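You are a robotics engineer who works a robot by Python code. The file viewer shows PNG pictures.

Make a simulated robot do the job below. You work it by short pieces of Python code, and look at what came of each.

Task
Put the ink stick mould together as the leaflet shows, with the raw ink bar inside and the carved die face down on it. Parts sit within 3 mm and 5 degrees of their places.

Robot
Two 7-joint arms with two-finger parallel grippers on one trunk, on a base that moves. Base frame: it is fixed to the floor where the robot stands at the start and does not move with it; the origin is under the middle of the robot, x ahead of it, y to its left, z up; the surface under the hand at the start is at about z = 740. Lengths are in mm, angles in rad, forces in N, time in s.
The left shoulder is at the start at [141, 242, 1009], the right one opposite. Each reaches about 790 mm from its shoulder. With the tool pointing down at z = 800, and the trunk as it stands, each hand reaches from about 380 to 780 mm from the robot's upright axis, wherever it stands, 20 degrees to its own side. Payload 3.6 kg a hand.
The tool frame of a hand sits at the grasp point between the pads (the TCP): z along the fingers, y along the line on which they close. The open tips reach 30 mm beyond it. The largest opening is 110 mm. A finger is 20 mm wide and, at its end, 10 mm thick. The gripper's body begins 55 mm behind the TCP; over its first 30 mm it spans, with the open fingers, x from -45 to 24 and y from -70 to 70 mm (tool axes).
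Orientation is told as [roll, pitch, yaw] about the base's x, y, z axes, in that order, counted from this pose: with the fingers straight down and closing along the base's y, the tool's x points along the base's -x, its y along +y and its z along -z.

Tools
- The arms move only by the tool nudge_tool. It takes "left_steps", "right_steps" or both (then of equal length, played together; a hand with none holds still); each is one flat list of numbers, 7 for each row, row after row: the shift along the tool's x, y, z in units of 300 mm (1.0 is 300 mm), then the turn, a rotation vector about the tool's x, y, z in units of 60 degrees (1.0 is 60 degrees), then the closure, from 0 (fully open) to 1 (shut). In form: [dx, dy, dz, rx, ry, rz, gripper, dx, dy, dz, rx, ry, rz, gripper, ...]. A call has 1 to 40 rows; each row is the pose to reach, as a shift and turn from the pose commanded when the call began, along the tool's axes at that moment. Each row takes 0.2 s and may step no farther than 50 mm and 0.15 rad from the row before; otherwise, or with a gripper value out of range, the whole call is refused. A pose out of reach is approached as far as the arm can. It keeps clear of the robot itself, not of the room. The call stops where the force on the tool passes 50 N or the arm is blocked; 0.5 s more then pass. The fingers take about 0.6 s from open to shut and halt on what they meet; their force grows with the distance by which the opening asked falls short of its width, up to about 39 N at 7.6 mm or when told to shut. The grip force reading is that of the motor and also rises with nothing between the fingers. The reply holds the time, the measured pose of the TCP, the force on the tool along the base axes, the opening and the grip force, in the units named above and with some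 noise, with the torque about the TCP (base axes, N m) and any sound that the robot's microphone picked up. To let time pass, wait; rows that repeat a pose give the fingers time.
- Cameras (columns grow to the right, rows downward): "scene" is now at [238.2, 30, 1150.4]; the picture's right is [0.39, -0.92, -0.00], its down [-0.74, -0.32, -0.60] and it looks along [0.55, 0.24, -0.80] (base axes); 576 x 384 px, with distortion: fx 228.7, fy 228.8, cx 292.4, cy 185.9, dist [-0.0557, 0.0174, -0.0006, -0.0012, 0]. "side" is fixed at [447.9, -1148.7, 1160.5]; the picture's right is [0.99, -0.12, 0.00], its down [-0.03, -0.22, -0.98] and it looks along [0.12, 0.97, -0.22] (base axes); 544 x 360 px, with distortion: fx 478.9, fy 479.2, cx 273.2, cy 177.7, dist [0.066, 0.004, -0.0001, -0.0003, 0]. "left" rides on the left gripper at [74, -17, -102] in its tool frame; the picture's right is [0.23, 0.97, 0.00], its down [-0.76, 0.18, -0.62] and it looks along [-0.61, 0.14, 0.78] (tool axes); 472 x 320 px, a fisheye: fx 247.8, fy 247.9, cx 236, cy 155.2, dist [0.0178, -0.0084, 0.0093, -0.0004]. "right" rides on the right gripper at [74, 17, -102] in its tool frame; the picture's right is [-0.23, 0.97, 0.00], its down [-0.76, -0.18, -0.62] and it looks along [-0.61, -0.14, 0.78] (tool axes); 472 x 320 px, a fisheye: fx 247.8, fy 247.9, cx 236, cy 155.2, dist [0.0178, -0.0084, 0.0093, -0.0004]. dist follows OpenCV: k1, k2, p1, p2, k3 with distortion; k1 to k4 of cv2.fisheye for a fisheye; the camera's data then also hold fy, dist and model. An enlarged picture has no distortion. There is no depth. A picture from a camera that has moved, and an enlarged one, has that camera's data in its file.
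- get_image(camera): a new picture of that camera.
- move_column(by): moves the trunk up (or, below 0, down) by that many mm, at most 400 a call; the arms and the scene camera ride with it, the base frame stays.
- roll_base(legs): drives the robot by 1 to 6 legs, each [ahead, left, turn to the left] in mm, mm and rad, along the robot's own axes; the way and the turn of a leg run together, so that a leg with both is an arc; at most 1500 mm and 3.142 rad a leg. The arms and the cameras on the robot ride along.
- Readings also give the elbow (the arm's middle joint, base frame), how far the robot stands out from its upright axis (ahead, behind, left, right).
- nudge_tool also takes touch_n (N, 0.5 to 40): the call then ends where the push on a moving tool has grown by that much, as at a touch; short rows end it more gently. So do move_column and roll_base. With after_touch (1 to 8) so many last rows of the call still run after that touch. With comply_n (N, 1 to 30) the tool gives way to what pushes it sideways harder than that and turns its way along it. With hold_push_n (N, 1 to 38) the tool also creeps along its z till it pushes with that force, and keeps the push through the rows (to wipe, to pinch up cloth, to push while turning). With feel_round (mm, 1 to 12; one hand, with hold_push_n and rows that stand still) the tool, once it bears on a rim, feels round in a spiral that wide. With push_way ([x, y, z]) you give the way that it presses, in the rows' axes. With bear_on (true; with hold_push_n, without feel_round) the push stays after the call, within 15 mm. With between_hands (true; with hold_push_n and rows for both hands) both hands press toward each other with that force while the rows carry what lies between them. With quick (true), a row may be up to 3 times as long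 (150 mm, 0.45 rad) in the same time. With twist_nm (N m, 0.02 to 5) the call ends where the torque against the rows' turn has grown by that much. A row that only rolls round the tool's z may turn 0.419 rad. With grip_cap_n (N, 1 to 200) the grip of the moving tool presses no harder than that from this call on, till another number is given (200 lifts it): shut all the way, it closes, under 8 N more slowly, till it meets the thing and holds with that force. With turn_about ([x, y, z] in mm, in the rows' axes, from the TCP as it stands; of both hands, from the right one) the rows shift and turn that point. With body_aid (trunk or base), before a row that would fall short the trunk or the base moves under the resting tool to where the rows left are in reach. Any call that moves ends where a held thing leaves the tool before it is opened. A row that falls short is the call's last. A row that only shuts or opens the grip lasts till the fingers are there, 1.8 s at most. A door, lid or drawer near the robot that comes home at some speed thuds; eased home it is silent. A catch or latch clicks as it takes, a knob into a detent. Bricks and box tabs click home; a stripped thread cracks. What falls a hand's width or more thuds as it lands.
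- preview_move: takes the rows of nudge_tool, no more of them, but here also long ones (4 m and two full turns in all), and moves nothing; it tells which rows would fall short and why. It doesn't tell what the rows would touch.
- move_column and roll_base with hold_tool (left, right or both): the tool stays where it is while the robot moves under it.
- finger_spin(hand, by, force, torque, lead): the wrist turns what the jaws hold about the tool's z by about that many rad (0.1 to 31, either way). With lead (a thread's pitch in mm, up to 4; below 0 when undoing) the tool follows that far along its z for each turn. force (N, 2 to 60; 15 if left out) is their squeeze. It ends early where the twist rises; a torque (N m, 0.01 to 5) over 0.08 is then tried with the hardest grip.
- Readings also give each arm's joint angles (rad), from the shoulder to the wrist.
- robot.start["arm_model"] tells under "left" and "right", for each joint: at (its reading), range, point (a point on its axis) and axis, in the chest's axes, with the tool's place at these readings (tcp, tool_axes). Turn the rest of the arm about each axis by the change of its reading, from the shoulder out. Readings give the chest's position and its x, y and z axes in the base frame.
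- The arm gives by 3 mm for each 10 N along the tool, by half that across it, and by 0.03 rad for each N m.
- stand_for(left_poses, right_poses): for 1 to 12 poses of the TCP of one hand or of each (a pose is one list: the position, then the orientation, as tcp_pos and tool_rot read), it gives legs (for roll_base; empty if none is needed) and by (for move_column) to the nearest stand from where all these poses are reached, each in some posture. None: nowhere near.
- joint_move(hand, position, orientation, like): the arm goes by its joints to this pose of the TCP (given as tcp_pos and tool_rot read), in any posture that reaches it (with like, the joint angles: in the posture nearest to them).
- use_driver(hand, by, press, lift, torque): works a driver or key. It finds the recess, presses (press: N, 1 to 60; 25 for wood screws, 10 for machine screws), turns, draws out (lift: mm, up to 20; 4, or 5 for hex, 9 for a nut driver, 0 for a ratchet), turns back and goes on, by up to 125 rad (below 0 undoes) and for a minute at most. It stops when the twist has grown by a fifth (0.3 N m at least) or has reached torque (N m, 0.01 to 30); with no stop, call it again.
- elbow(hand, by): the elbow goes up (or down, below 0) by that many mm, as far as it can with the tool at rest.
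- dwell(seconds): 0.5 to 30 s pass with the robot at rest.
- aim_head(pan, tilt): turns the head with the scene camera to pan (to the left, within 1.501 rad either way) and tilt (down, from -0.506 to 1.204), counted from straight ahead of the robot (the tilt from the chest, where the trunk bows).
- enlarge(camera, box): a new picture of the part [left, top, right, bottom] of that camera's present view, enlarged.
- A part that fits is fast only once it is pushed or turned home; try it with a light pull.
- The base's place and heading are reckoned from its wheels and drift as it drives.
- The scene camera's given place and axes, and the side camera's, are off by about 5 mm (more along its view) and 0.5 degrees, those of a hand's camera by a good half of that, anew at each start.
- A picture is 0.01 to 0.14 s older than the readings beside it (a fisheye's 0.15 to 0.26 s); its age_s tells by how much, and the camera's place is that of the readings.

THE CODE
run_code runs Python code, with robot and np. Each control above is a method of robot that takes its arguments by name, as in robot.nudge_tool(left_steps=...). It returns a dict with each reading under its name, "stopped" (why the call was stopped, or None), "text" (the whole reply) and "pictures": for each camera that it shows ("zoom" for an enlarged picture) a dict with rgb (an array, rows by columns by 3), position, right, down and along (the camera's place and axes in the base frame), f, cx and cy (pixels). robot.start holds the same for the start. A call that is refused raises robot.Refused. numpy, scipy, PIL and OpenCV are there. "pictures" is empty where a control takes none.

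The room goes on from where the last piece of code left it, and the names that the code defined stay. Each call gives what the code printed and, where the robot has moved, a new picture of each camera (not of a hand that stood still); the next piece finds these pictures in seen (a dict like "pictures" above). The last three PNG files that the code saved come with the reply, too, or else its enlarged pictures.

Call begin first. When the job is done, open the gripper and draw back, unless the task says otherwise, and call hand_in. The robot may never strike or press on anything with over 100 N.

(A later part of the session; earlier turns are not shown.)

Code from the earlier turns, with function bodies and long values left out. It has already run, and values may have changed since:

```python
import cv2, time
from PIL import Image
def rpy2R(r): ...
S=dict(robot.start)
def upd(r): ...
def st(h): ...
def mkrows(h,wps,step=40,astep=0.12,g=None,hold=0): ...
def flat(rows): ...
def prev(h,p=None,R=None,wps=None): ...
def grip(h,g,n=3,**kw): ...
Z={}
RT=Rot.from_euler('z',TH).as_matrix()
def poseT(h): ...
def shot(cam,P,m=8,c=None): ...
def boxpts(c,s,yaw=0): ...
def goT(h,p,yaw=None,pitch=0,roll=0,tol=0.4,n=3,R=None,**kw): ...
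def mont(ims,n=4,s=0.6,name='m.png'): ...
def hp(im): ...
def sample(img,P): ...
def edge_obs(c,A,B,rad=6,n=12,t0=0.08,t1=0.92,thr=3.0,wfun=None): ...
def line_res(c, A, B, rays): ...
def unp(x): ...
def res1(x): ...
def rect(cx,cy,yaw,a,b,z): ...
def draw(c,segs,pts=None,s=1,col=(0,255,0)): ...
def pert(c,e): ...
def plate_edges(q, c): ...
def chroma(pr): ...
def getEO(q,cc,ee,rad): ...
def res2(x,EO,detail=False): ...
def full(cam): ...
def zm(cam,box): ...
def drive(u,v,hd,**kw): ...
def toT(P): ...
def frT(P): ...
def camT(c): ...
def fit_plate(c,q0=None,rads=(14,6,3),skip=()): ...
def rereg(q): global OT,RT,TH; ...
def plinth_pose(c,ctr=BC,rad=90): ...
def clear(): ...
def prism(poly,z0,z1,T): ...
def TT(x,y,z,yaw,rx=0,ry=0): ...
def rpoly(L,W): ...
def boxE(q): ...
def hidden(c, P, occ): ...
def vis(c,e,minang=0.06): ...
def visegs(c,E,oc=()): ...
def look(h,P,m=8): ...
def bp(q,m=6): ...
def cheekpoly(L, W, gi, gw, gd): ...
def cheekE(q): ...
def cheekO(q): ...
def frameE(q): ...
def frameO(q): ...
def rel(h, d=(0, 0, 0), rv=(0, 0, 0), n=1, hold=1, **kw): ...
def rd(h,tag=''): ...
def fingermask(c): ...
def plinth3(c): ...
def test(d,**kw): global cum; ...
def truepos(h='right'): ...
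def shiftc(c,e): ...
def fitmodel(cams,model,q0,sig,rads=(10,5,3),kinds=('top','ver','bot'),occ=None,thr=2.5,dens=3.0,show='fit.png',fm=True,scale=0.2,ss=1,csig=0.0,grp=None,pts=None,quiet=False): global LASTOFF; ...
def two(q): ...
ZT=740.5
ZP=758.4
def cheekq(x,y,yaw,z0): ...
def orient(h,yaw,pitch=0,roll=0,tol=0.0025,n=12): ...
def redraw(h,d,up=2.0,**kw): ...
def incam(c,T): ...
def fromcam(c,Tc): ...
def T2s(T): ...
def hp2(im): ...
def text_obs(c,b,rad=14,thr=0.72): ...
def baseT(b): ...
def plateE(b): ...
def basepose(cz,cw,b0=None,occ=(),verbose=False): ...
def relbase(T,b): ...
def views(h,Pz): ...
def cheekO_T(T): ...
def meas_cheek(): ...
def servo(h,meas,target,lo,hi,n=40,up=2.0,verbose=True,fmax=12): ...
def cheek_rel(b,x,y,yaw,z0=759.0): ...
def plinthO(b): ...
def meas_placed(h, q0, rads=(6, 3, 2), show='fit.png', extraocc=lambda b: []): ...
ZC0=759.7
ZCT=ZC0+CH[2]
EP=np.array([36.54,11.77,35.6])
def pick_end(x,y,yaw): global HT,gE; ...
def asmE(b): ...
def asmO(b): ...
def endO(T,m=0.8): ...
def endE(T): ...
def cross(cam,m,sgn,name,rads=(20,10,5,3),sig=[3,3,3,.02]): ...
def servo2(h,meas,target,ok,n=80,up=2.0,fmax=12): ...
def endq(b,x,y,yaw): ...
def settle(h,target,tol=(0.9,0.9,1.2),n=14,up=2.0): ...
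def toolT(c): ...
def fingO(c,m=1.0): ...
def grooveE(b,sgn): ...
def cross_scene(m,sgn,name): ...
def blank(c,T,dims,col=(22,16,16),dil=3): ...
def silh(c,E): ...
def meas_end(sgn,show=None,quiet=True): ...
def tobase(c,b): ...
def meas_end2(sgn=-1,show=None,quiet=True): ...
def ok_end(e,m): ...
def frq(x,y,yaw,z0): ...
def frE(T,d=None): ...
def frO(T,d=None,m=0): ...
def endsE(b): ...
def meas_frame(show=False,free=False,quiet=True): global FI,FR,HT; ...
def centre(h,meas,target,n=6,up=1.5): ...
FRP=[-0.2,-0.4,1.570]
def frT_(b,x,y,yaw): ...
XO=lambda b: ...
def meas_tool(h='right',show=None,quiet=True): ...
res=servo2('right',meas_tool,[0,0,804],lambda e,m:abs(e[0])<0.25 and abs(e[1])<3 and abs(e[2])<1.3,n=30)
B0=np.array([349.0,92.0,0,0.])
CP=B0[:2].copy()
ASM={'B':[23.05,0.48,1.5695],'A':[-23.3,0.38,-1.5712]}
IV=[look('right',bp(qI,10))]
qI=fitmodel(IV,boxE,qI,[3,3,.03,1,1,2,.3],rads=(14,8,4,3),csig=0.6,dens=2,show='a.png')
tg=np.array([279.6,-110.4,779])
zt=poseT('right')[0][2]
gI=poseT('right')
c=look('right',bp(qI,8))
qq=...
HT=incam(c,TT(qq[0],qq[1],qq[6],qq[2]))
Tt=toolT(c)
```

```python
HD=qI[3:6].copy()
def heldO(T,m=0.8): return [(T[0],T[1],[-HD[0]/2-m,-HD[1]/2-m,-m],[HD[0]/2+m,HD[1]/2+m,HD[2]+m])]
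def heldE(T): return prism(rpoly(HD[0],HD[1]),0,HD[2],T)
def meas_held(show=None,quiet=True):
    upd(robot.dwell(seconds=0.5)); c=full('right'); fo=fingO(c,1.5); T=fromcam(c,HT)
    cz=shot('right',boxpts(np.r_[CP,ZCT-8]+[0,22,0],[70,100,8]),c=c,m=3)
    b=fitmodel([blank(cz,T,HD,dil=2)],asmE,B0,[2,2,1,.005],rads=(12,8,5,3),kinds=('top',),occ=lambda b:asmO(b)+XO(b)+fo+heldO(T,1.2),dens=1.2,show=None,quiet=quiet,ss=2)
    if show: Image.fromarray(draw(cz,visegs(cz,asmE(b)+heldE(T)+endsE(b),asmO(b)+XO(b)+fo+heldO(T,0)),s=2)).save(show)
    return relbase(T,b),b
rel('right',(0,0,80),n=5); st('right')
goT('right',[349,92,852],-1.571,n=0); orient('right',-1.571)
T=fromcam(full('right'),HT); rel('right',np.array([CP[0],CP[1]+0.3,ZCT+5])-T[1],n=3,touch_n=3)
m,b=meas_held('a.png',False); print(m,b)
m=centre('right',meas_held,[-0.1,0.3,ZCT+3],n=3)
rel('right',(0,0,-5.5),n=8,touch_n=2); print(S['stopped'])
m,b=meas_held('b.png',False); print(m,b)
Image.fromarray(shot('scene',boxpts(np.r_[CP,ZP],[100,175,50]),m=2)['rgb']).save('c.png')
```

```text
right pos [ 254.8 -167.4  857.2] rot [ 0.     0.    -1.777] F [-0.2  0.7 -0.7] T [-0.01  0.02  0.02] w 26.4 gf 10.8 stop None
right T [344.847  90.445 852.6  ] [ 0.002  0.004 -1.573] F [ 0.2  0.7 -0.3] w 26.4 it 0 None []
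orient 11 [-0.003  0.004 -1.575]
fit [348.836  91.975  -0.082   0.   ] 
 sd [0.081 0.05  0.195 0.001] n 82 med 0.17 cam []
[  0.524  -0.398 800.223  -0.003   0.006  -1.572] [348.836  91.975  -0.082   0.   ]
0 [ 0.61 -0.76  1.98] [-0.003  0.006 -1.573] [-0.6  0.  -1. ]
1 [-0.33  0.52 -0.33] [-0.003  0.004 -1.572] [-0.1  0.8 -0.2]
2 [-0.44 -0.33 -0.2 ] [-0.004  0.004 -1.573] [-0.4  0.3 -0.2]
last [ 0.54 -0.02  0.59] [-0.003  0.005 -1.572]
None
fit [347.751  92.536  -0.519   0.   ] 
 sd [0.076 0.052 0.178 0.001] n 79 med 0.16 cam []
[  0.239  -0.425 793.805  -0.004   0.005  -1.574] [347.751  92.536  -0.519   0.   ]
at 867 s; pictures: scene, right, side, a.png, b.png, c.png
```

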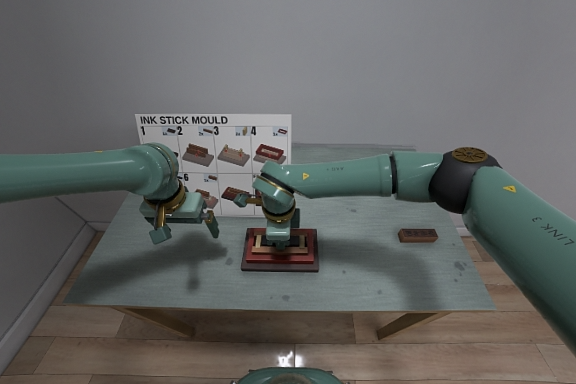

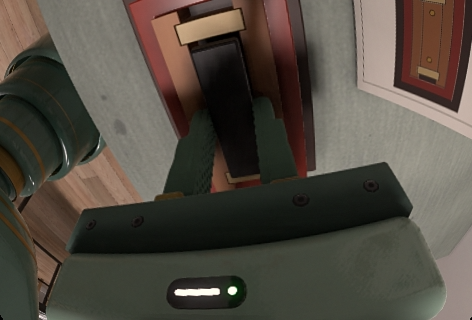

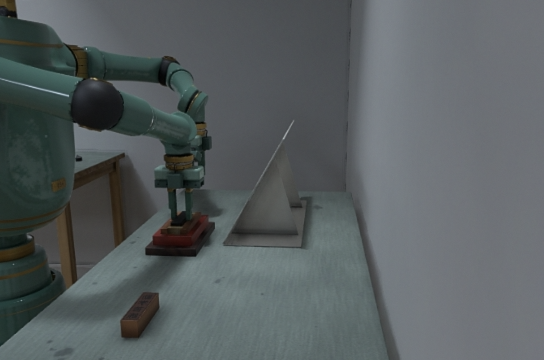

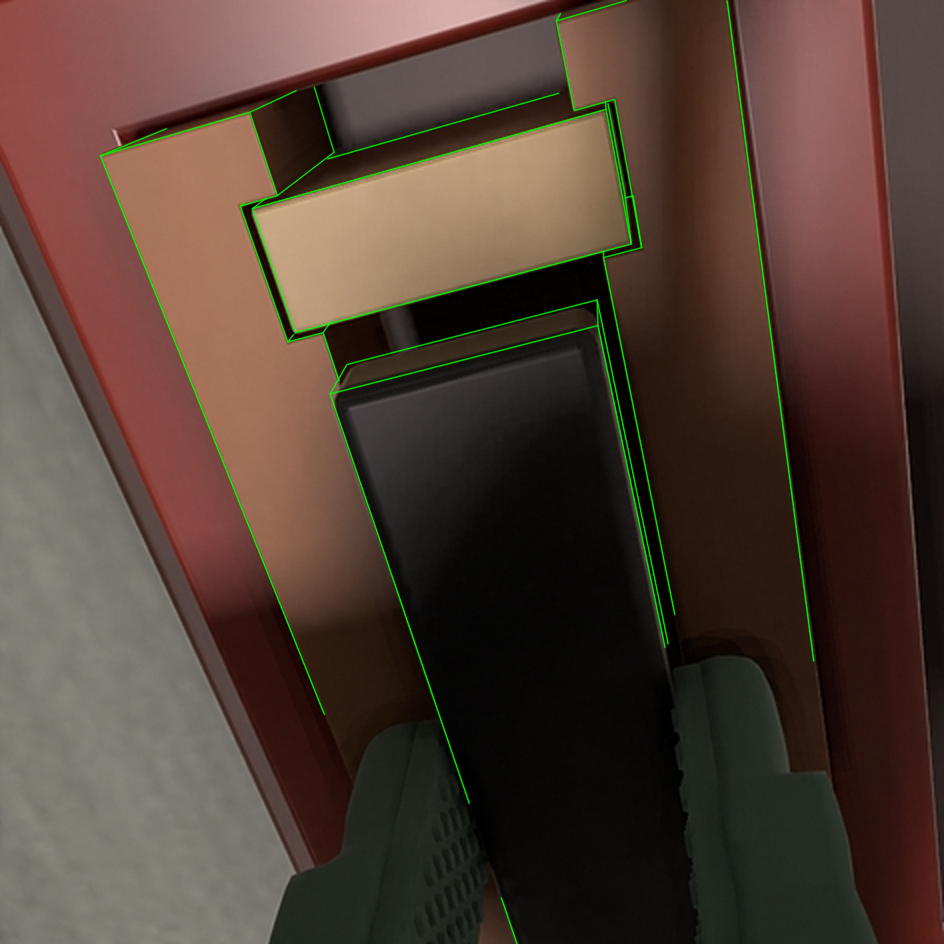

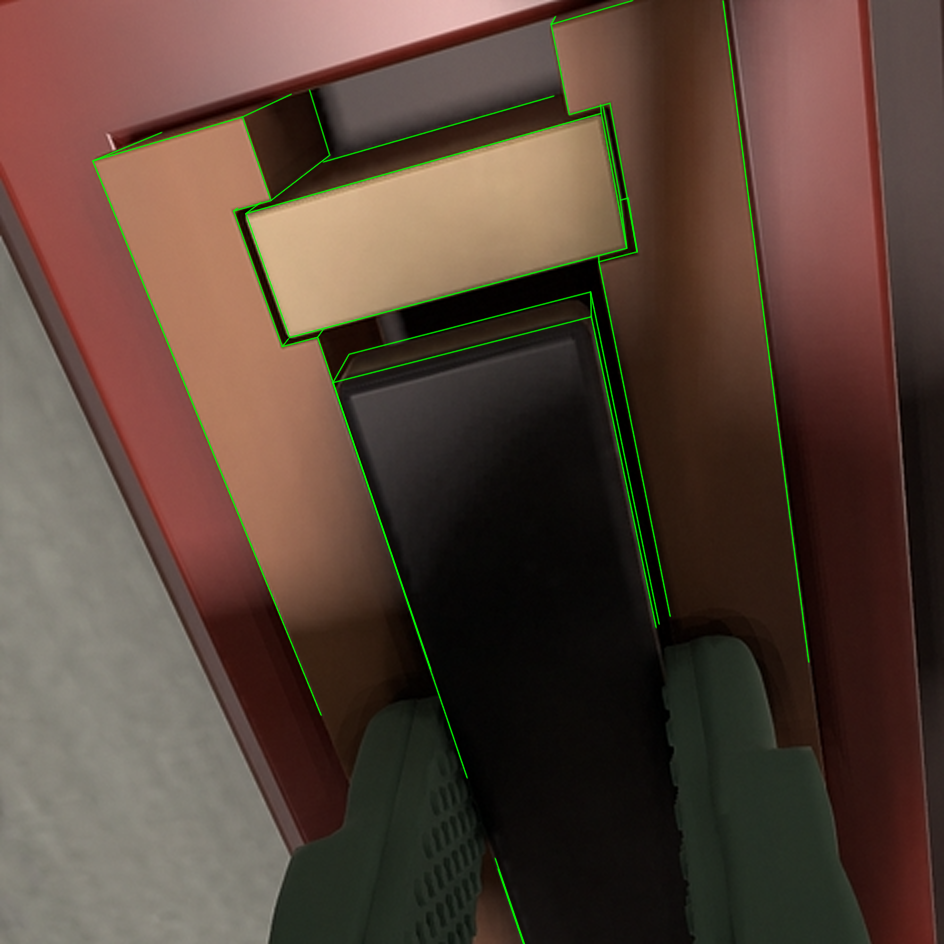

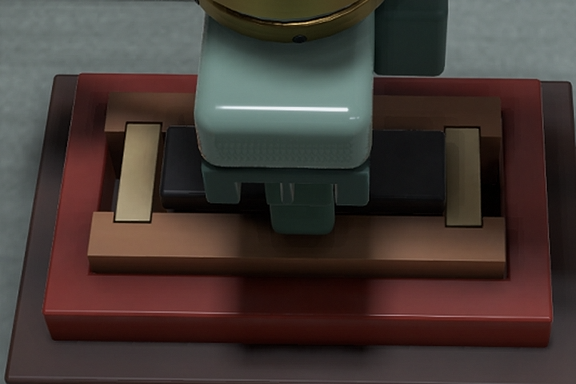

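```python
res=servo2('right',meas_held,[-0.1,0.2,ZCT-3.0],lambda e,m:abs(e[0])<0.5 and abs(e[1])<0.6 and e[2]<0.5,n=30)
assert res is not None
r=grip('right',1-32/110,n=4)
upd(robot.dwell(seconds=0.5))
rel('right',(0,0,40),n=3)
grip('right',0.1,n=2)
a=look('right',boxpts(np.r_[CP,ZP],[70,146,37]),m=3)
goT('right',[388,-200,900],-0.6,n=0)
b_=look('scene',boxpts(np.r_[CP,ZP],[70,146,37]),m=3)
def gam(im,g=0.55): return (255*(im/255.)**g).astype(np.uint8)
Image.fromarray(gam(cv2.resize(a['rgb'],None,fx=2,fy=2,interpolation=cv2.INTER_CUBIC))).save('a.png'); Image.fromarray(gam(cv2.resize(b_['rgb'],None,fx=2,fy=2,interpolation=cv2.INTER_CUBIC))).save('b.png')
Z['ink_r']=a; Z['ink_s']=b_
```

```text
[[-0.276 -0.647  0.834 -0.004  0.003 -1.575  0.3   -1.3   -0.4  ]
 [ 0.74   0.159  0.169 -0.003  0.003 -1.573 -0.4    0.6   -1.1  ]
 [ 0.46  -0.598 -0.273 -0.003  0.003 -1.574  0.6    0.3    0.   ]]
ok 2 [  0.36   -0.398 791.927  -0.003   0.003  -1.574] [348.683  92.483  -0.024  -0.   ]
right pos [364.2  14.4 826.1] rot [ 0.004  0.003 -1.787] F [-0.8 -0.7  0.5] T [ 0.06  0.   -0.03] w 32.3 gf 0.0 stop None
right pos [365.1  16.4 864.5] rot [ 0.003  0.003 -1.787] F [ 0.9  0.1 -0.4] T [ 0.    0.01 -0.01] w 99.5 gf 0.1 stop None
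right T [ 383.614 -199.671  901.8  ] [-0.001  0.    -0.597] F [0.3 0.3 0.2] w 99.5 it 0 None []
at 877 s; pictures: scene, right, side, a.png, b.png
```

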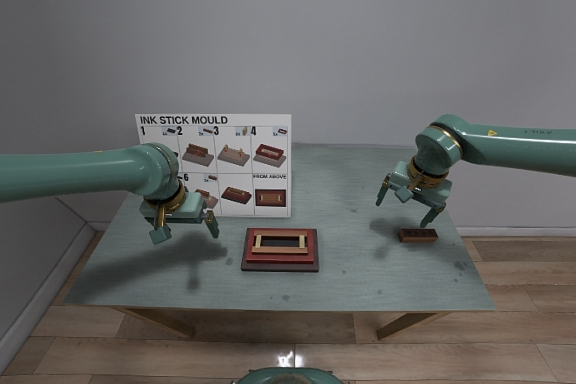

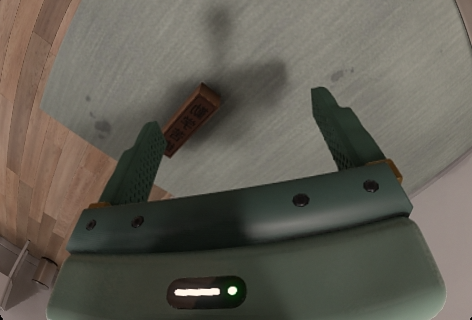

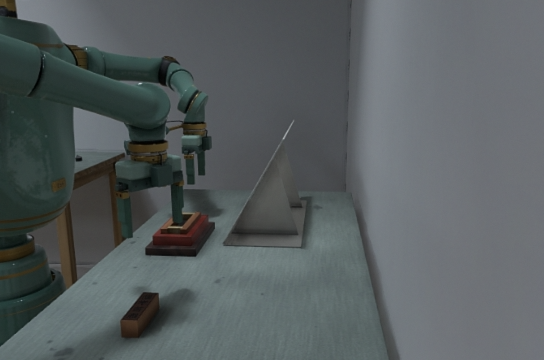

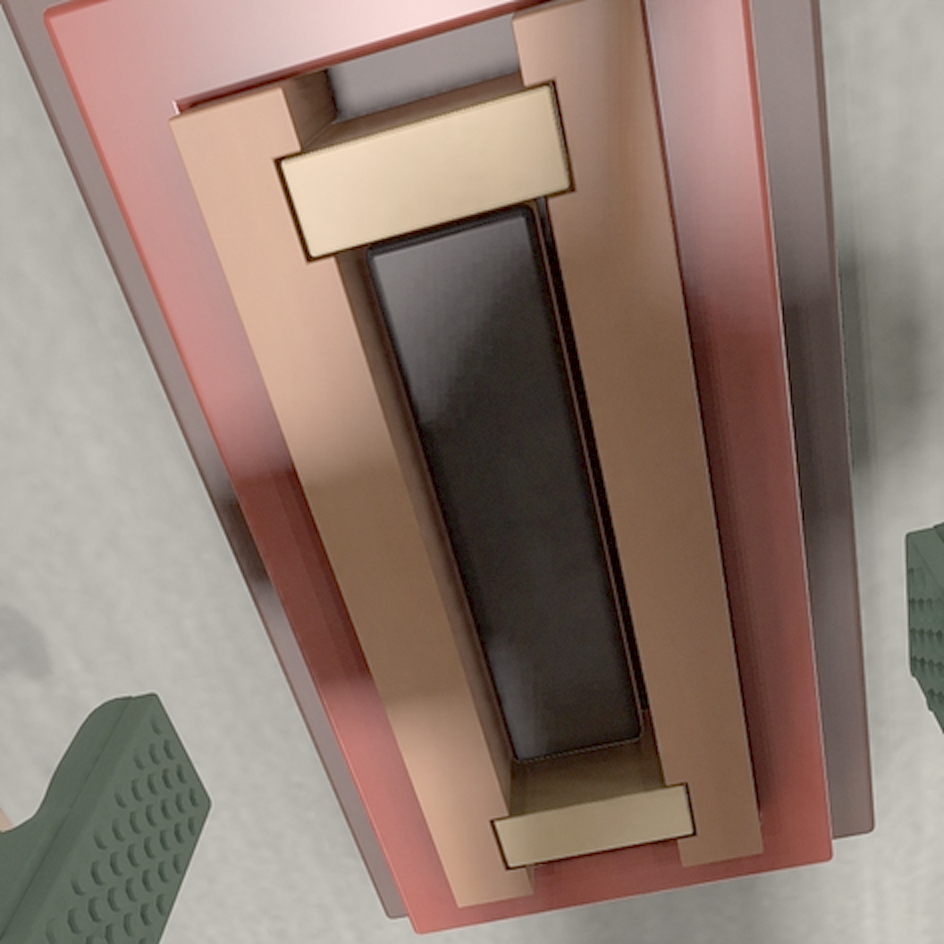

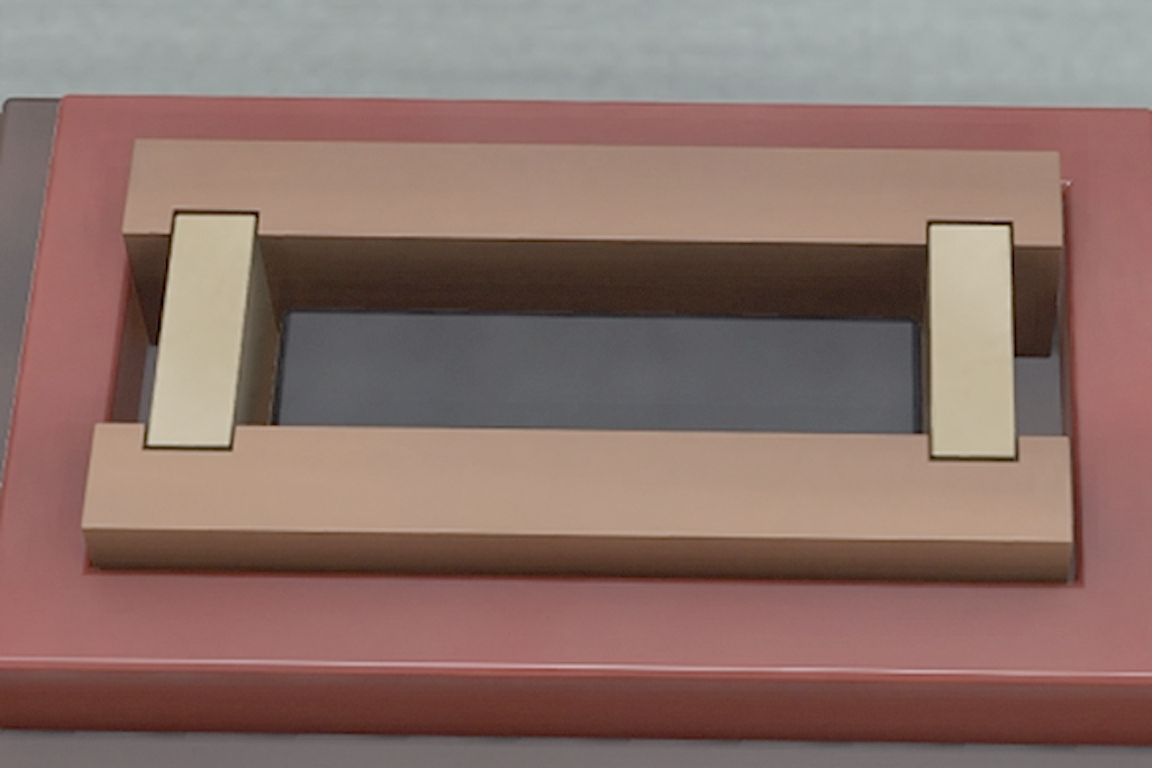

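```python
grip('right',0.0,n=2)
qD=np.array([388.3,-299,-1.572,98.8,28.6,29.5,ZT]); DV=[]
for p,yw in [([380,-299,860],0),([388,-290,860],-1.57),([395,-299,860],-2.6),([375,-299,850],0)]:
    goT('right',p,yw,n=0); DV.append(look('right',bp(qD,10)))
qD=fitmodel(DV,boxE,qD,[3,3,.03,1,1,2,.3],rads=(14,8,4,3),csig=0.6,dens=2,show='a.png')
def tilt_pose(c,pitch,back=0,d=23.3,yaw=0):
    R=rpy2R([0,pitch,yaw]); return np.array(c)-R[:,2]*(d+back),RT@R
P45=np.pi/4
dc=np.array([qD[0],qD[1],ZT+15])
W=[tilt_pose(dc+[0,0,60],-P45),tilt_pose(dc,-P45),tilt_pose(dc+[0,0,50],-P45),tilt_pose([290,-280,815],P45),tilt_pose([290,-280,755],P45),tilt_pose([290,-280,815],P45),tilt_pose([290,-280,815],-P45),tilt_pose([290,-280,755],-P45)]
prev('right',wps=[(frT(p),R) for p,R in W])
```

```text
right pos [ 338.9 -278.6  902.3] rot [-0.002  0.001 -0.815] F [-0.1 -1.2  0.3] T [0.01 0.   0.05] w 110.2 gf 0.1 stop None
right T [ 383.013 -299.913  859.9  ] [ 0.    -0.002  0.003] F [ 0.5 -1.2 -1.1] w 110.2 it 0 None []
right T [ 384.879 -290.19   862.3  ] [-0.007 -0.004 -1.572] F [0.3 0.4 0. ] w 110.2 it 0 None []
right T [ 395.713 -297.136  859.1  ] [ 0.006  0.004 -2.603] F [-0.5 -0.5 -0.5] w 110.2 it 0 None []
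right T [ 375.741 -301.298  850.3  ] [-0.001  0.002  0.001] F [-0.8  0.7 -0.5] w 110.2 it 0 None []
fit [ 390.711 -296.486   -1.572   97.761   28.275   29.823  740.421] 
 sd [0.301 0.305 0.001 0.173 0.066 0.125 0.284] n 494 med 0.34 cam [-0.842 -0.947  0.185 -0.433 -0.248  0.577 -0.129  0.69   0.124  1.307  0.404 -0.569]
right hand would fall short: row 3, 4, 5, 6, 10, 11, 12, 13, 14, 18, 19, 20 (row 3: joint 5 at its end (1 is at the shoulder); short by 4.0 mm and 0.175 rad; another posture of the arm reaches the last pose; with body_aid the robot looks for a place from which the rows are in reach)
at 891 s; pictures: scene, right, side, a.png
```

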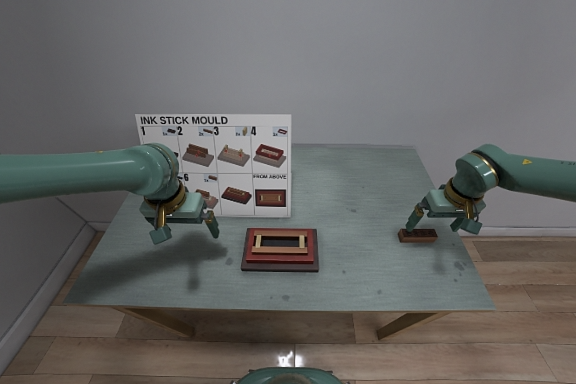

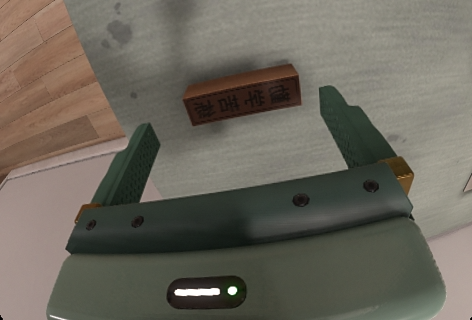

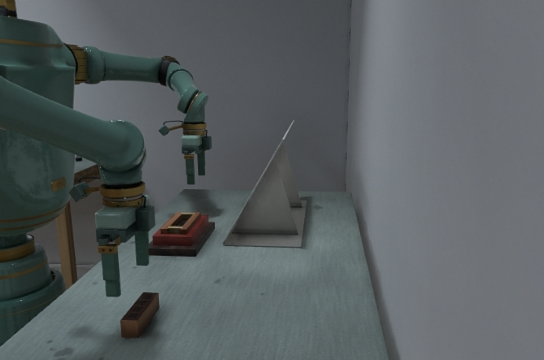

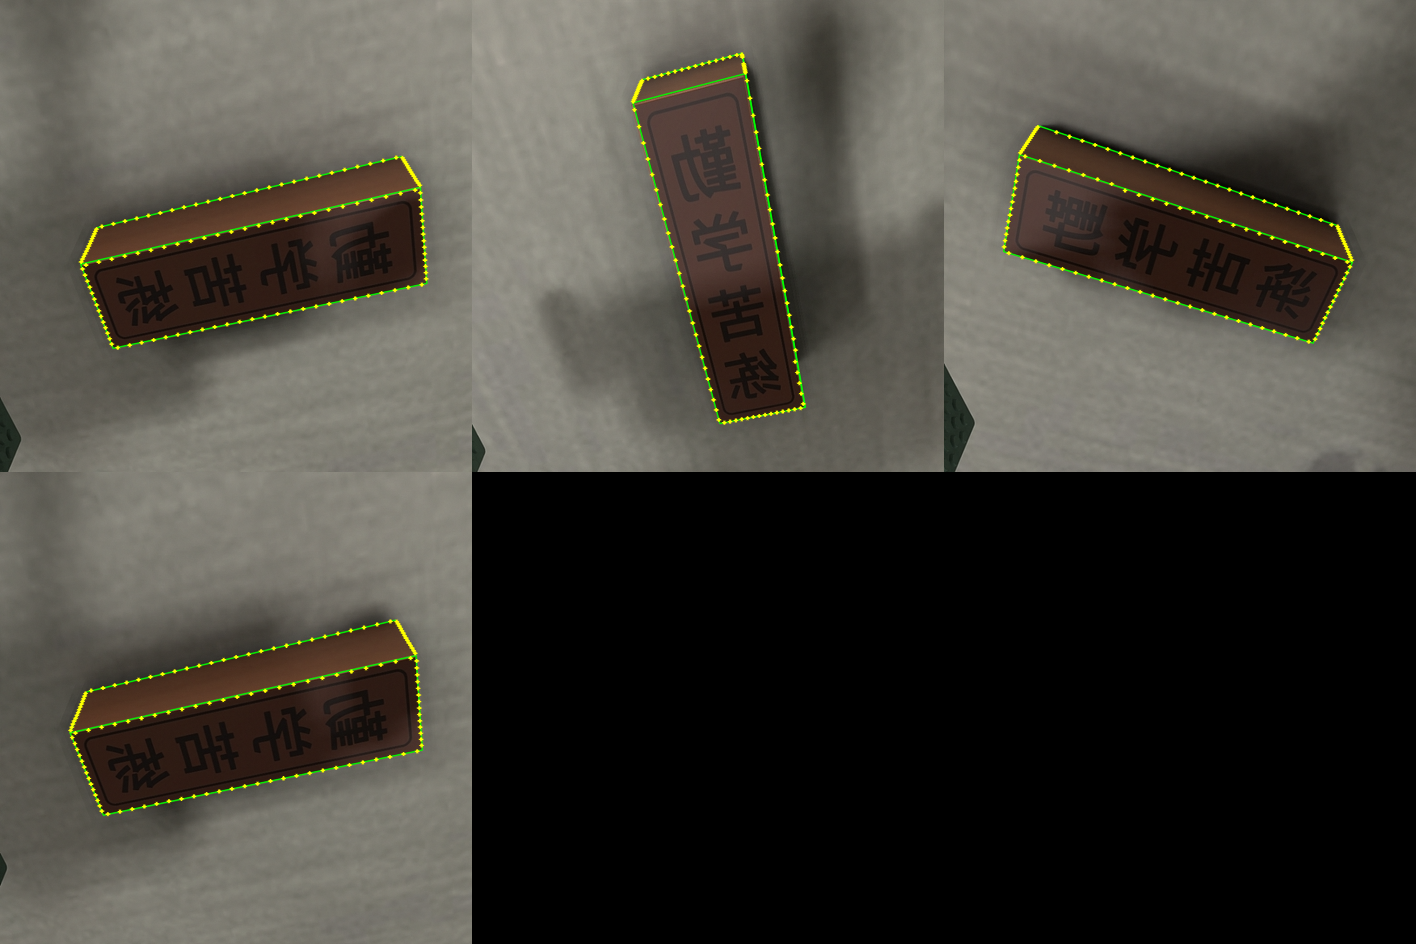

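```python
import io,contextlib,re
def pv(h,wps):
    rows=mkrows(h,[(frT(p),R) for p,R in wps],120,0.25)
    try: return robot.preview_move(**{h+'_steps':flat(rows)})['text']
    except robot.Refused as e: return 'REF '+str(e)
for yw in (0.5,0,-0.5,-1.0,-1.57,-2.1,-2.6,-3.1):
    out=[]
    for u,v in [(280,-150),(350,-150),(420,-150),(280,-280),(350,-280),(420,-280)]:
        c0=np.array([u,v,757.]); s=''
        for seq in ([-P45],[P45],[-P45,P45,-P45]):
            t=pv('right',[tilt_pose(c0+[0,0,50],0,yaw=yw)]+[tilt_pose(c0,p,yaw=yw) for p in seq])
            s+='Y' if 'every row' in t else ('R' if t.startswith('REF') else 'n')
        out.append(s)
    print(yw,out)
```

```text
0.5 ['nnn', 'nnn', 'Ynn', 'nnn', 'nnn', 'nnn']
0 ['nnn', 'nnn', 'nnn', 'nnn', 'nnn', 'nnn']
-0.5 ['nYn', 'nYn', 'nnn', 'nnn', 'nnn', 'nnn']
-1.0 ['YYY', 'YYY', 'YYY', 'nYn', 'nYn', 'Ynn']
-1.57 ['YYY', 'YYY', 'YYY', 'YYY', 'YYY', 'YYY']
-2.1 ['YYY', 'YYY', 'YYY', 'YYY', 'YYY', 'YYY']
-2.6 ['Ynn', 'Ynn', 'nYn', 'YYY', 'YYY', 'nYn']
-3.1 ['Ynn', 'Ynn', 'nnn', 'Ynn', 'Ynn', 'nnn']
at 891 s; pictures: scene, side
```

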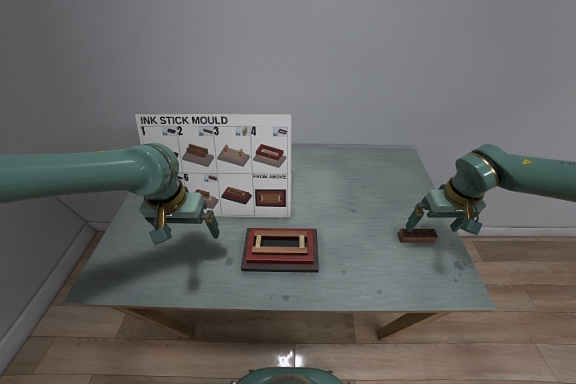

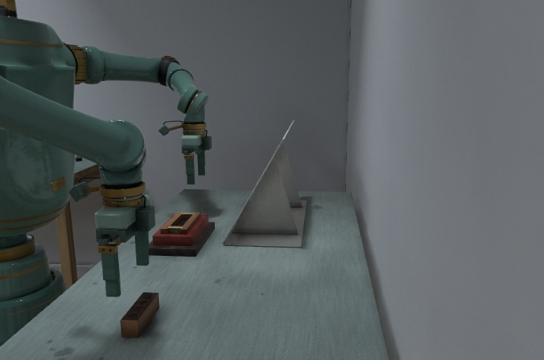

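```python
goT('right',[qD[0],qD[1],810],0,n=0); orient('right',-0.001,tol=0.004)
rel('right',np.array([qD[0],qD[1],790])-poseT('right')[0],n=3,touch_n=3)
rel('right',(0,0,-12),n=4,touch_n=3); assert not S['stopped']
grip('right',1.0,n=4,grip_cap_n=20); zg=poseT('right')[0][2]
rel('right',(0,0,25),n=2)
goT('right',[350,-260,zg+20],-1.571,n=0)
rel('right',(0,0,-13),n=3); rel('right',(0,0,-14),n=14,touch_n=2.5); print(S['stopped'],poseT('right')); assert S['stopped']
grip('right',0.0,n=3); pD=poseT('right')[0]
rel('right',(0,0,60),n=4,touch_n=4)
qD=np.r_[pD[:2],0,qD[3:6],ZT]
c=look('right',bp(qD,10)); qD=fitmodel([c],boxE,qD,[3,3,.03,0,0,0,.5],rads=(14,8,4,3),dens=2,show=None)
def gotilt(c,pitch,back=0,**kw):
    p,R=tilt_pose(c,pitch,back,yaw=-1.571); goT('right',p,R=R,n=0,**kw); print('  elbow',toT(S['right_elbow']).round())
dc=np.array([qD[0],qD[1],ZT+15])
gotilt(dc+[0,0,50],-P45)
gotilt(dc+[0,0,12],-P45,step=15)
Image.fromarray(zm('side',[110,200,260,345])['rgb']).save('a.png')
```

```text
right T [ 390.237 -296.9    807.6  ] [-0.    -0.001 -0.002] F [ 0.  -0.4  0.2] w 110.2 it 0 None []
orient 0 [-0.    -0.001 -0.002]
right pos [ 323.4 -371.4  779.3] rot [ 0.    -0.001 -0.217] F [-1.7  0.2  1.4] T [0.03 0.01 0.01] w 98.3 gf 18.7 stop None
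right T [ 352.598 -261.933  798.9  ] [-0.001  0.003 -1.567] F [-0.2 -0.1 -1.1] w 98.3 it 0 None []
stopped in row 7 (right hand): the force on the tool changed by as much as was asked; the commanded pose now lies on the row's line, as far along as the tool got (array([ 351.451, -261.365,  779.2  ]), array([-0.001,  0.003, -1.565]))
right pos [ 292.3 -331.   778.7] rot [-0.001  0.003 -1.78 ] F [-0.1  0.3 -0.7] T [ 0.02 -0.03  0.  ] w 110.0 gf 0.0 stop None
fit [ 351.676 -260.303    0.004   97.761   28.275   29.823  740.367] 
 sd [0.04  0.049 0.001 0.    0.    0.    0.118] n 131 med 0.33 cam []
right T [ 353.998 -242.588  823.2  ] [ 0.003 -0.788 -1.578] F [ 0.5 -0.2  0.6] w 110.0 it 0 None []
  elbow [ 267. -308. 1146.]
right T [ 350.432 -245.005  782.3  ] [ 0.003 -0.782 -1.567] F [ 0.5 -0.4  0.1] w 110.0 it 0 None []
  elbow [ 266. -300. 1114.]
at 911 s; pictures: scene, right, side, a.png
```

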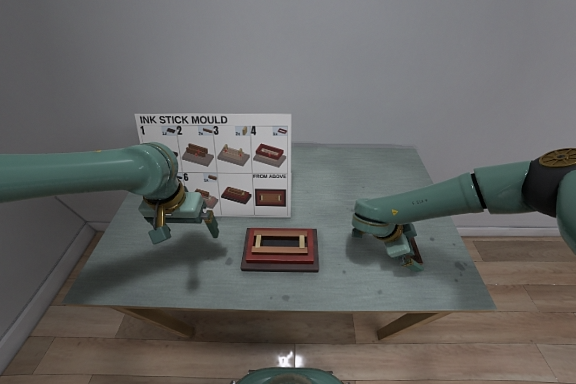

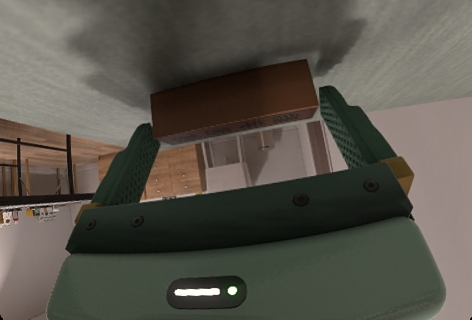

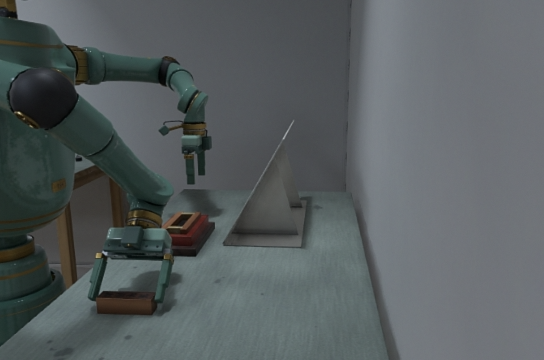

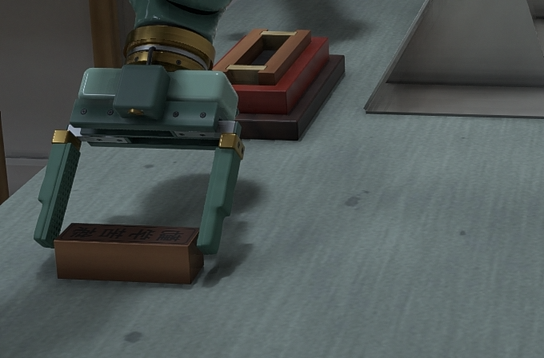

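```python
def quarter(dc):
    p,R=tilt_pose(dc+[0,0,1],-P45,yaw=-1.571)
    rel('right',p-poseT('right')[0],n=8,touch_n=2.5); print(S['stopped'],poseT('right'))
    assert not S['stopped']
    grip('right',1.0,n=4,grip_cap_n=28); assert S['right_gripper_width']>94
    rel('right',(0,0,45),n=3)
    gotilt(dc+[0,0,50],0); gotilt(dc+[0,0,50],P45)
    gotilt(dc+[0,0,12],P45,step=12)
    rel('right',(0,0,-17),n=20,touch_n=2.5); print(S['stopped'],poseT('right'),S['right_torque']); assert S['stopped']
quarter(dc)
mont([zm('side',[70,230,200,345])['rgb'],look('right',boxpts(dc-[0,0,15],[110,50,30]))['rgb']],2,1,'a.png')
```

```text
None (array([ 350.936, -243.564,  773.6  ]), array([ 0.003, -0.782, -1.567]))
right pos [ 295.  -313.2  774.1] rot [ 0.004 -0.783 -1.787] F [-0.7  0.1  1.7] T [ 0.01 -0.01  0.  ] w 97.8 gf 26.0 stop None
right T [ 353.13  -258.746  828.6  ] [-0.004 -0.003 -1.573] F [-0.2  0.6 -0.7] w 97.8 it 0 None []
  elbow [ 158. -438. 1139.]
right T [ 351.7   -277.484  820.7  ] [ 0.002  0.785 -1.569] F [-0.2 -0.7 -0.3] w 97.8 it 0 None []
  elbow [ 108. -460. 1101.]
right T [ 352.277 -276.846  783.5  ] [-0.001  0.785 -1.578] F [-0.2 -0.4 -1. ] w 97.8 it 0 None []
  elbow [ 114. -451. 1088.]
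stopped in row 18 (right hand): the force on the tool changed by as much as was asked; the commanded pose now lies on the row's line, as far along as the tool got (array([ 351.559, -277.31 ,  771.6  ]), array([ 0.002,  0.783, -1.576])) [0.0, -0.02, 0.0]
at 925 s; pictures: scene, right, side, a.png
```

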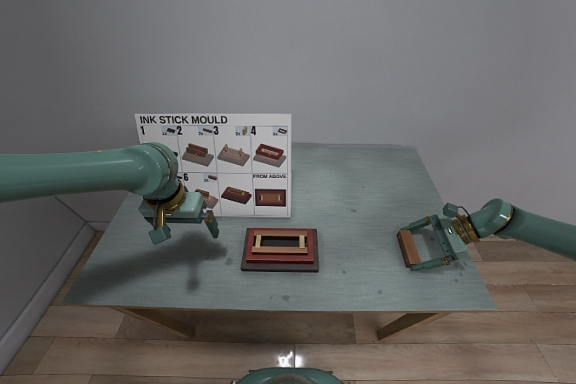

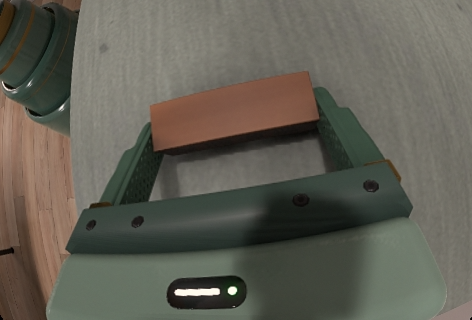

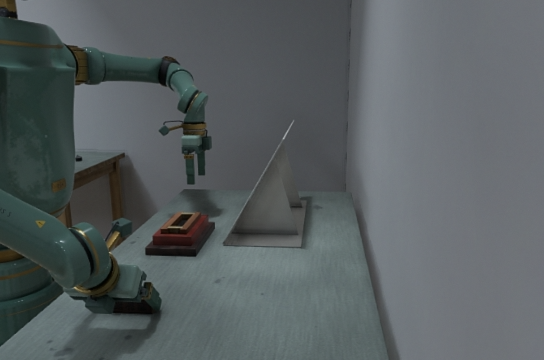

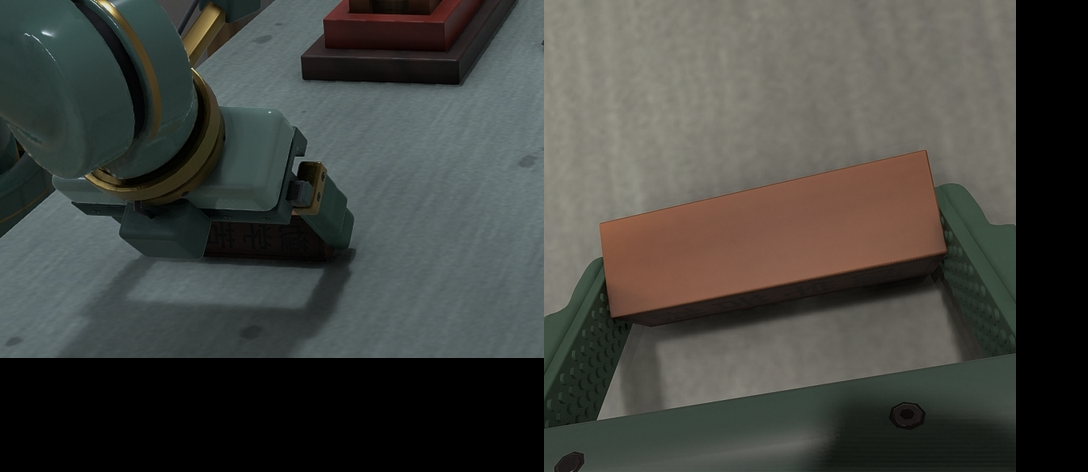

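```python
grip('right',0.0,n=3)
rel('right',(0,0,55),n=5,touch_n=4); print(S['stopped'])
gotilt(dc+[0,0,60],0)
qS=np.r_[dc[:2],0,qD[3],qD[5],qD[4],ZT]
c=look('right',bp(qS,10)); qS=fitmodel([c],boxE,qS,[3,3,.03,0,0,0,.5],rads=(14,8,4,3),dens=2,show='b.png')
dc2=np.array([qS[0],qS[1],ZT+15])
gotilt(dc2+[0,0,50],-P45); gotilt(dc2+[0,0,14],-P45,step=15)
quarter(dc2)
grip('right',0.0,n=3)
rel('right',(0,0,55),n=5,touch_n=4); print(S['stopped'])
gotilt(dc2+[0,0,70],0)
qD=np.r_[dc2[:2],0,qD[3:]]
c=look('right',bp(qD,10)); qD=fitmodel([c],boxE,qD,[3,3,.03,0,0,0,.5],rads=(14,8,4,3),dens=2,show='a.png')
```

```text
right pos [ 287.7 -346.5  771. ] rot [-0.002  0.785 -1.794] F [-0.3  0.  -0.6] T [ 0.    0.02 -0.02] w 110.2 gf 0.0 stop None
None
right T [ 352.159 -260.391  836.6  ] [ 0.003 -0.001 -1.57 ] F [ 0.3 -0.8 -0.3] w 110.2 it 0 None []
  elbow [ 156. -439. 1140.]
fit [ 351.865 -256.868   -0.003   97.761   29.823   28.275  740.092] 
 sd [0.04  0.044 0.001 0.    0.    0.    0.125] n 131 med 0.55 cam []
right T [ 351.498 -240.985  822.7  ] [ 0.005 -0.786 -1.574] F [0.6 0.8 0.7] w 110.2 it 0 None []
  elbow [ 267. -311. 1146.]
right T [ 352.179 -238.481  785.7  ] [ 0.002 -0.784 -1.572] F [-0.4  0.9  0. ] w 110.2 it 0 None []
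  elbow [ 267. -302. 1114.]
None (array([ 352.441, -241.085,  773.7  ]), array([ 0.004, -0.784, -1.572]))
right pos [ 296.5 -310.7  773.5] rot [-0.008 -0.783 -1.778] F [-0.1  0.2 -0.2] T [ 0.01 -0.03  0.04] w 98.4 gf 26.6 stop None
right T [ 351.744 -258.025  828.5  ] [ 0.002  0.004 -1.576] F [ 0.5  0.  -1. ] w 98.4 it 0 None []
  elbow [ 156. -437. 1138.]
right T [ 350.225 -274.019  822.8  ] [ 0.     0.782 -1.562] F [ 0.  -1.1 -0.1] w 98.4 it 0 None []
  elbow [ 109. -459. 1103.]
right T [ 354.475 -271.452  782.7  ] [-0.001  0.782 -1.573] F [-0.5 -0.1 -0.6] w 98.4 it 0 None []
  elbow [ 114. -448. 1082.]
stopped in row 17 (right hand): the force on the tool changed by as much as was asked; the commanded pose now lies on the row's line, as far along as the tool got (array([ 352.213, -273.277,  770.7  ]), array([-0.001,  0.78 , -1.575])) [0.03, -0.01, -0.03]
right pos [ 290.4 -342.8  772.8] rot [-0.002  0.788 -1.789] F [ 0.2 -0.5  0.9] T [ 0.02  0.03 -0.02] w 109.8 gf 0.1 stop None
None
right T [ 353.808 -257.165  850.5  ] [ 0.004  0.    -1.579] F [0.1 0.2 0. ] w 109.8 it 0 None []
  elbow [ 152. -444. 1143.]
fit [ 354.088 -253.157   -0.009   97.761   28.275   29.823  740.265] 
 sd [0.035 0.041 0.001 0.    0.    0.    0.112] n 131 med 0.16 cam []
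at 953 s; pictures: scene, right, side, b.png, a.png
```

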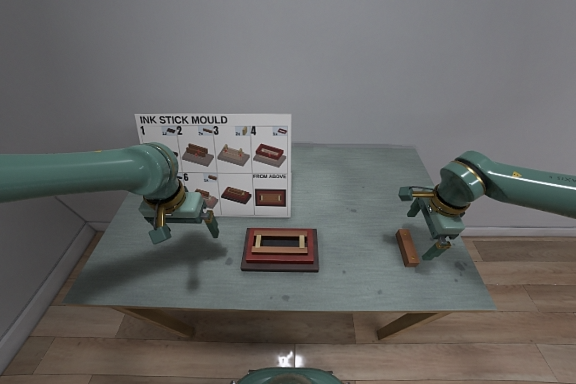

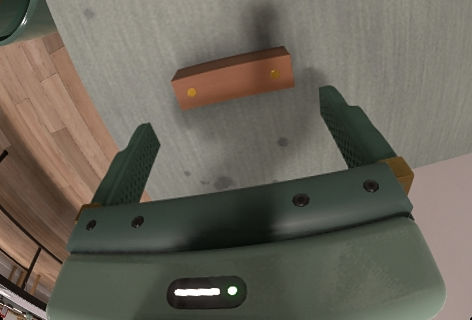

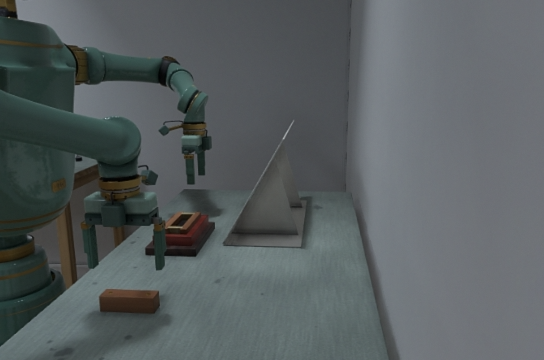

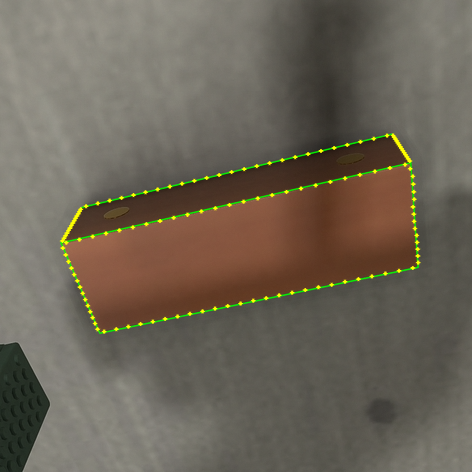

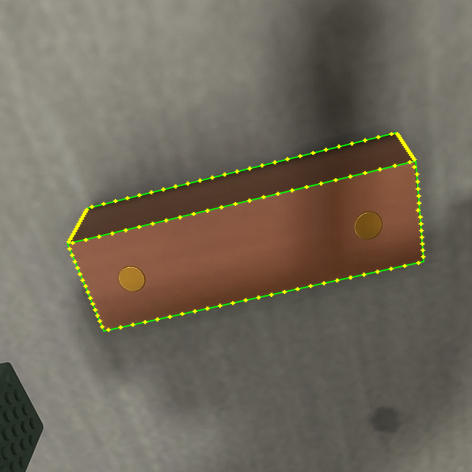

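```python
Rb,pb=baseT(B0)
def relT(x,y,z,yaw): T=TT(x,y,z,yaw); return (Rb@T[0],Rb@T[1]+pb)
ID=qI[3:6]
def inkE(T): return prism(rpoly(ID[0],ID[1]),0,ID[2],T)
def mdl(q): return asmE(B0)+endE(relT(q[0],q[1],ZC0+q[10],q[2]))+endE(relT(q[3],q[4],ZC0+q[10],q[5]))+inkE(relT(q[6],q[7],q[8],q[9]))
def oc(q): return asmO(B0)+endO(relT(q[0],q[1],ZC0,q[2]),0)+endO(relT(q[3],q[4],ZC0,q[5]),0)+frO(frT_(B0,*FRP))
qe=fitmodel([Z['ink_s'],Z['ink_r']],mdl,[0,56.5,0,0,-55.8,0,0.3,-0.3,768.5,1.571,0],[1,1,.02,1,1,.02,1,1,2,.02,.3],rads=(7,4,2.5),kinds=('top',),occ=oc,dens=1.5,csig=1.0,show='b.png',thr=1.5)
print('cavity v',qe[1]-EP[1]/2,qe[4]+EP[1]/2)
grip('right',0.55,n=2)
yD=qD[2]-np.pi
goT('right',[qD[0],qD[1],830],yD,n=0); orient('right',yD)
c=look('right',bp(qD,10)); qD=fitmodel([c],boxE,qD,[3,3,.03,0,0,0,.5],rads=(14,8,4,3),occ=lambda q:fingO(c),dens=2,show=None)
tg=np.array([qD[0],qD[1],789.3]); rel('right',tg-poseT('right')[0],n=6,touch_n=3); assert not S['stopped']
settle('right',tg,tol=(1.0,0.8,0.7))
grip('right',1.0,n=4,grip_cap_n=25)
gD=poseT('right'); print(gD); upd(robot.dwell(seconds=0.5))
c=look('right',bp(qD,8))
qq=fitmodel([c],boxE,np.r_[qD[0],gD[0][1],gD[1][2],qD[3:]],[2,2,.005,0,0,0,.7],rads=(12,8,5,3),occ=lambda q:fingO(c),dens=1.5,ss=2)
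HT=incam(c,TT(qq[0],qq[1],qq[6],qq[2])); Tt=toolT(c); print(Tt[0].T@(np.r_[qq[:2],qq[6]]-Tt[1])); HD=qD[3:6].copy()
```

```text
fit [ -0.106  56.537   0.001  -0.157 -55.58   -0.      1.17   -1.191 766.277   1.569  -0.107] 
 sd [0.046 0.039 0.002 0.046 0.048 0.002 0.046 0.05  0.127 0.001 0.075] n 699 med 0.24 cam [-0.098  0.096  0.256  0.609 -1.196  0.488]
cavity v 50.652021922654576 -49.694600740342715
right pos [ 294.9 -326.8  850.3] rot [ 0.002  0.002 -1.793] F [ 0.3 -0.2  0.8] T [0.01 0.01 0.03] w 50.0 gf 0.0 stop None
right T [ 354.431 -252.525  829.8  ] [0.003 0.001 3.132] F [0.  0.3 0.3] w 50.0 it 0 None []
orient 2 [ 0.002 -0.001  3.132]
fit [ 354.431 -254.059   -0.014   97.761   28.275   29.823  740.648] 
 sd [0.056 0.045 0.001 0.    0.    0.    0.126] n 107 med 0.4 cam []
settle 5 [ 355.258 -254.903  789.4  ]
right pos [ 297.2 -325.6  789.4] rot [ 0.002 -0.003  2.917] F [0.4 0.1 0.8] T [ 0.   -0.02 -0.02] w 28.2 gf 22.2 stop None
(array([ 355.496, -255.055,  789.4  ]), array([ 0.002, -0.003,  3.132]))
fit [ 353.791 -254.131    3.13    97.761   28.275   29.823  743.083] 
 sd [0.079 0.095 0.001 0.    0.    0.    0.369] n 97 med 0.37 cam []
[-1.591  0.423 45.988]
at 970 s; pictures: scene, right, side, b.png, fit.png
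```

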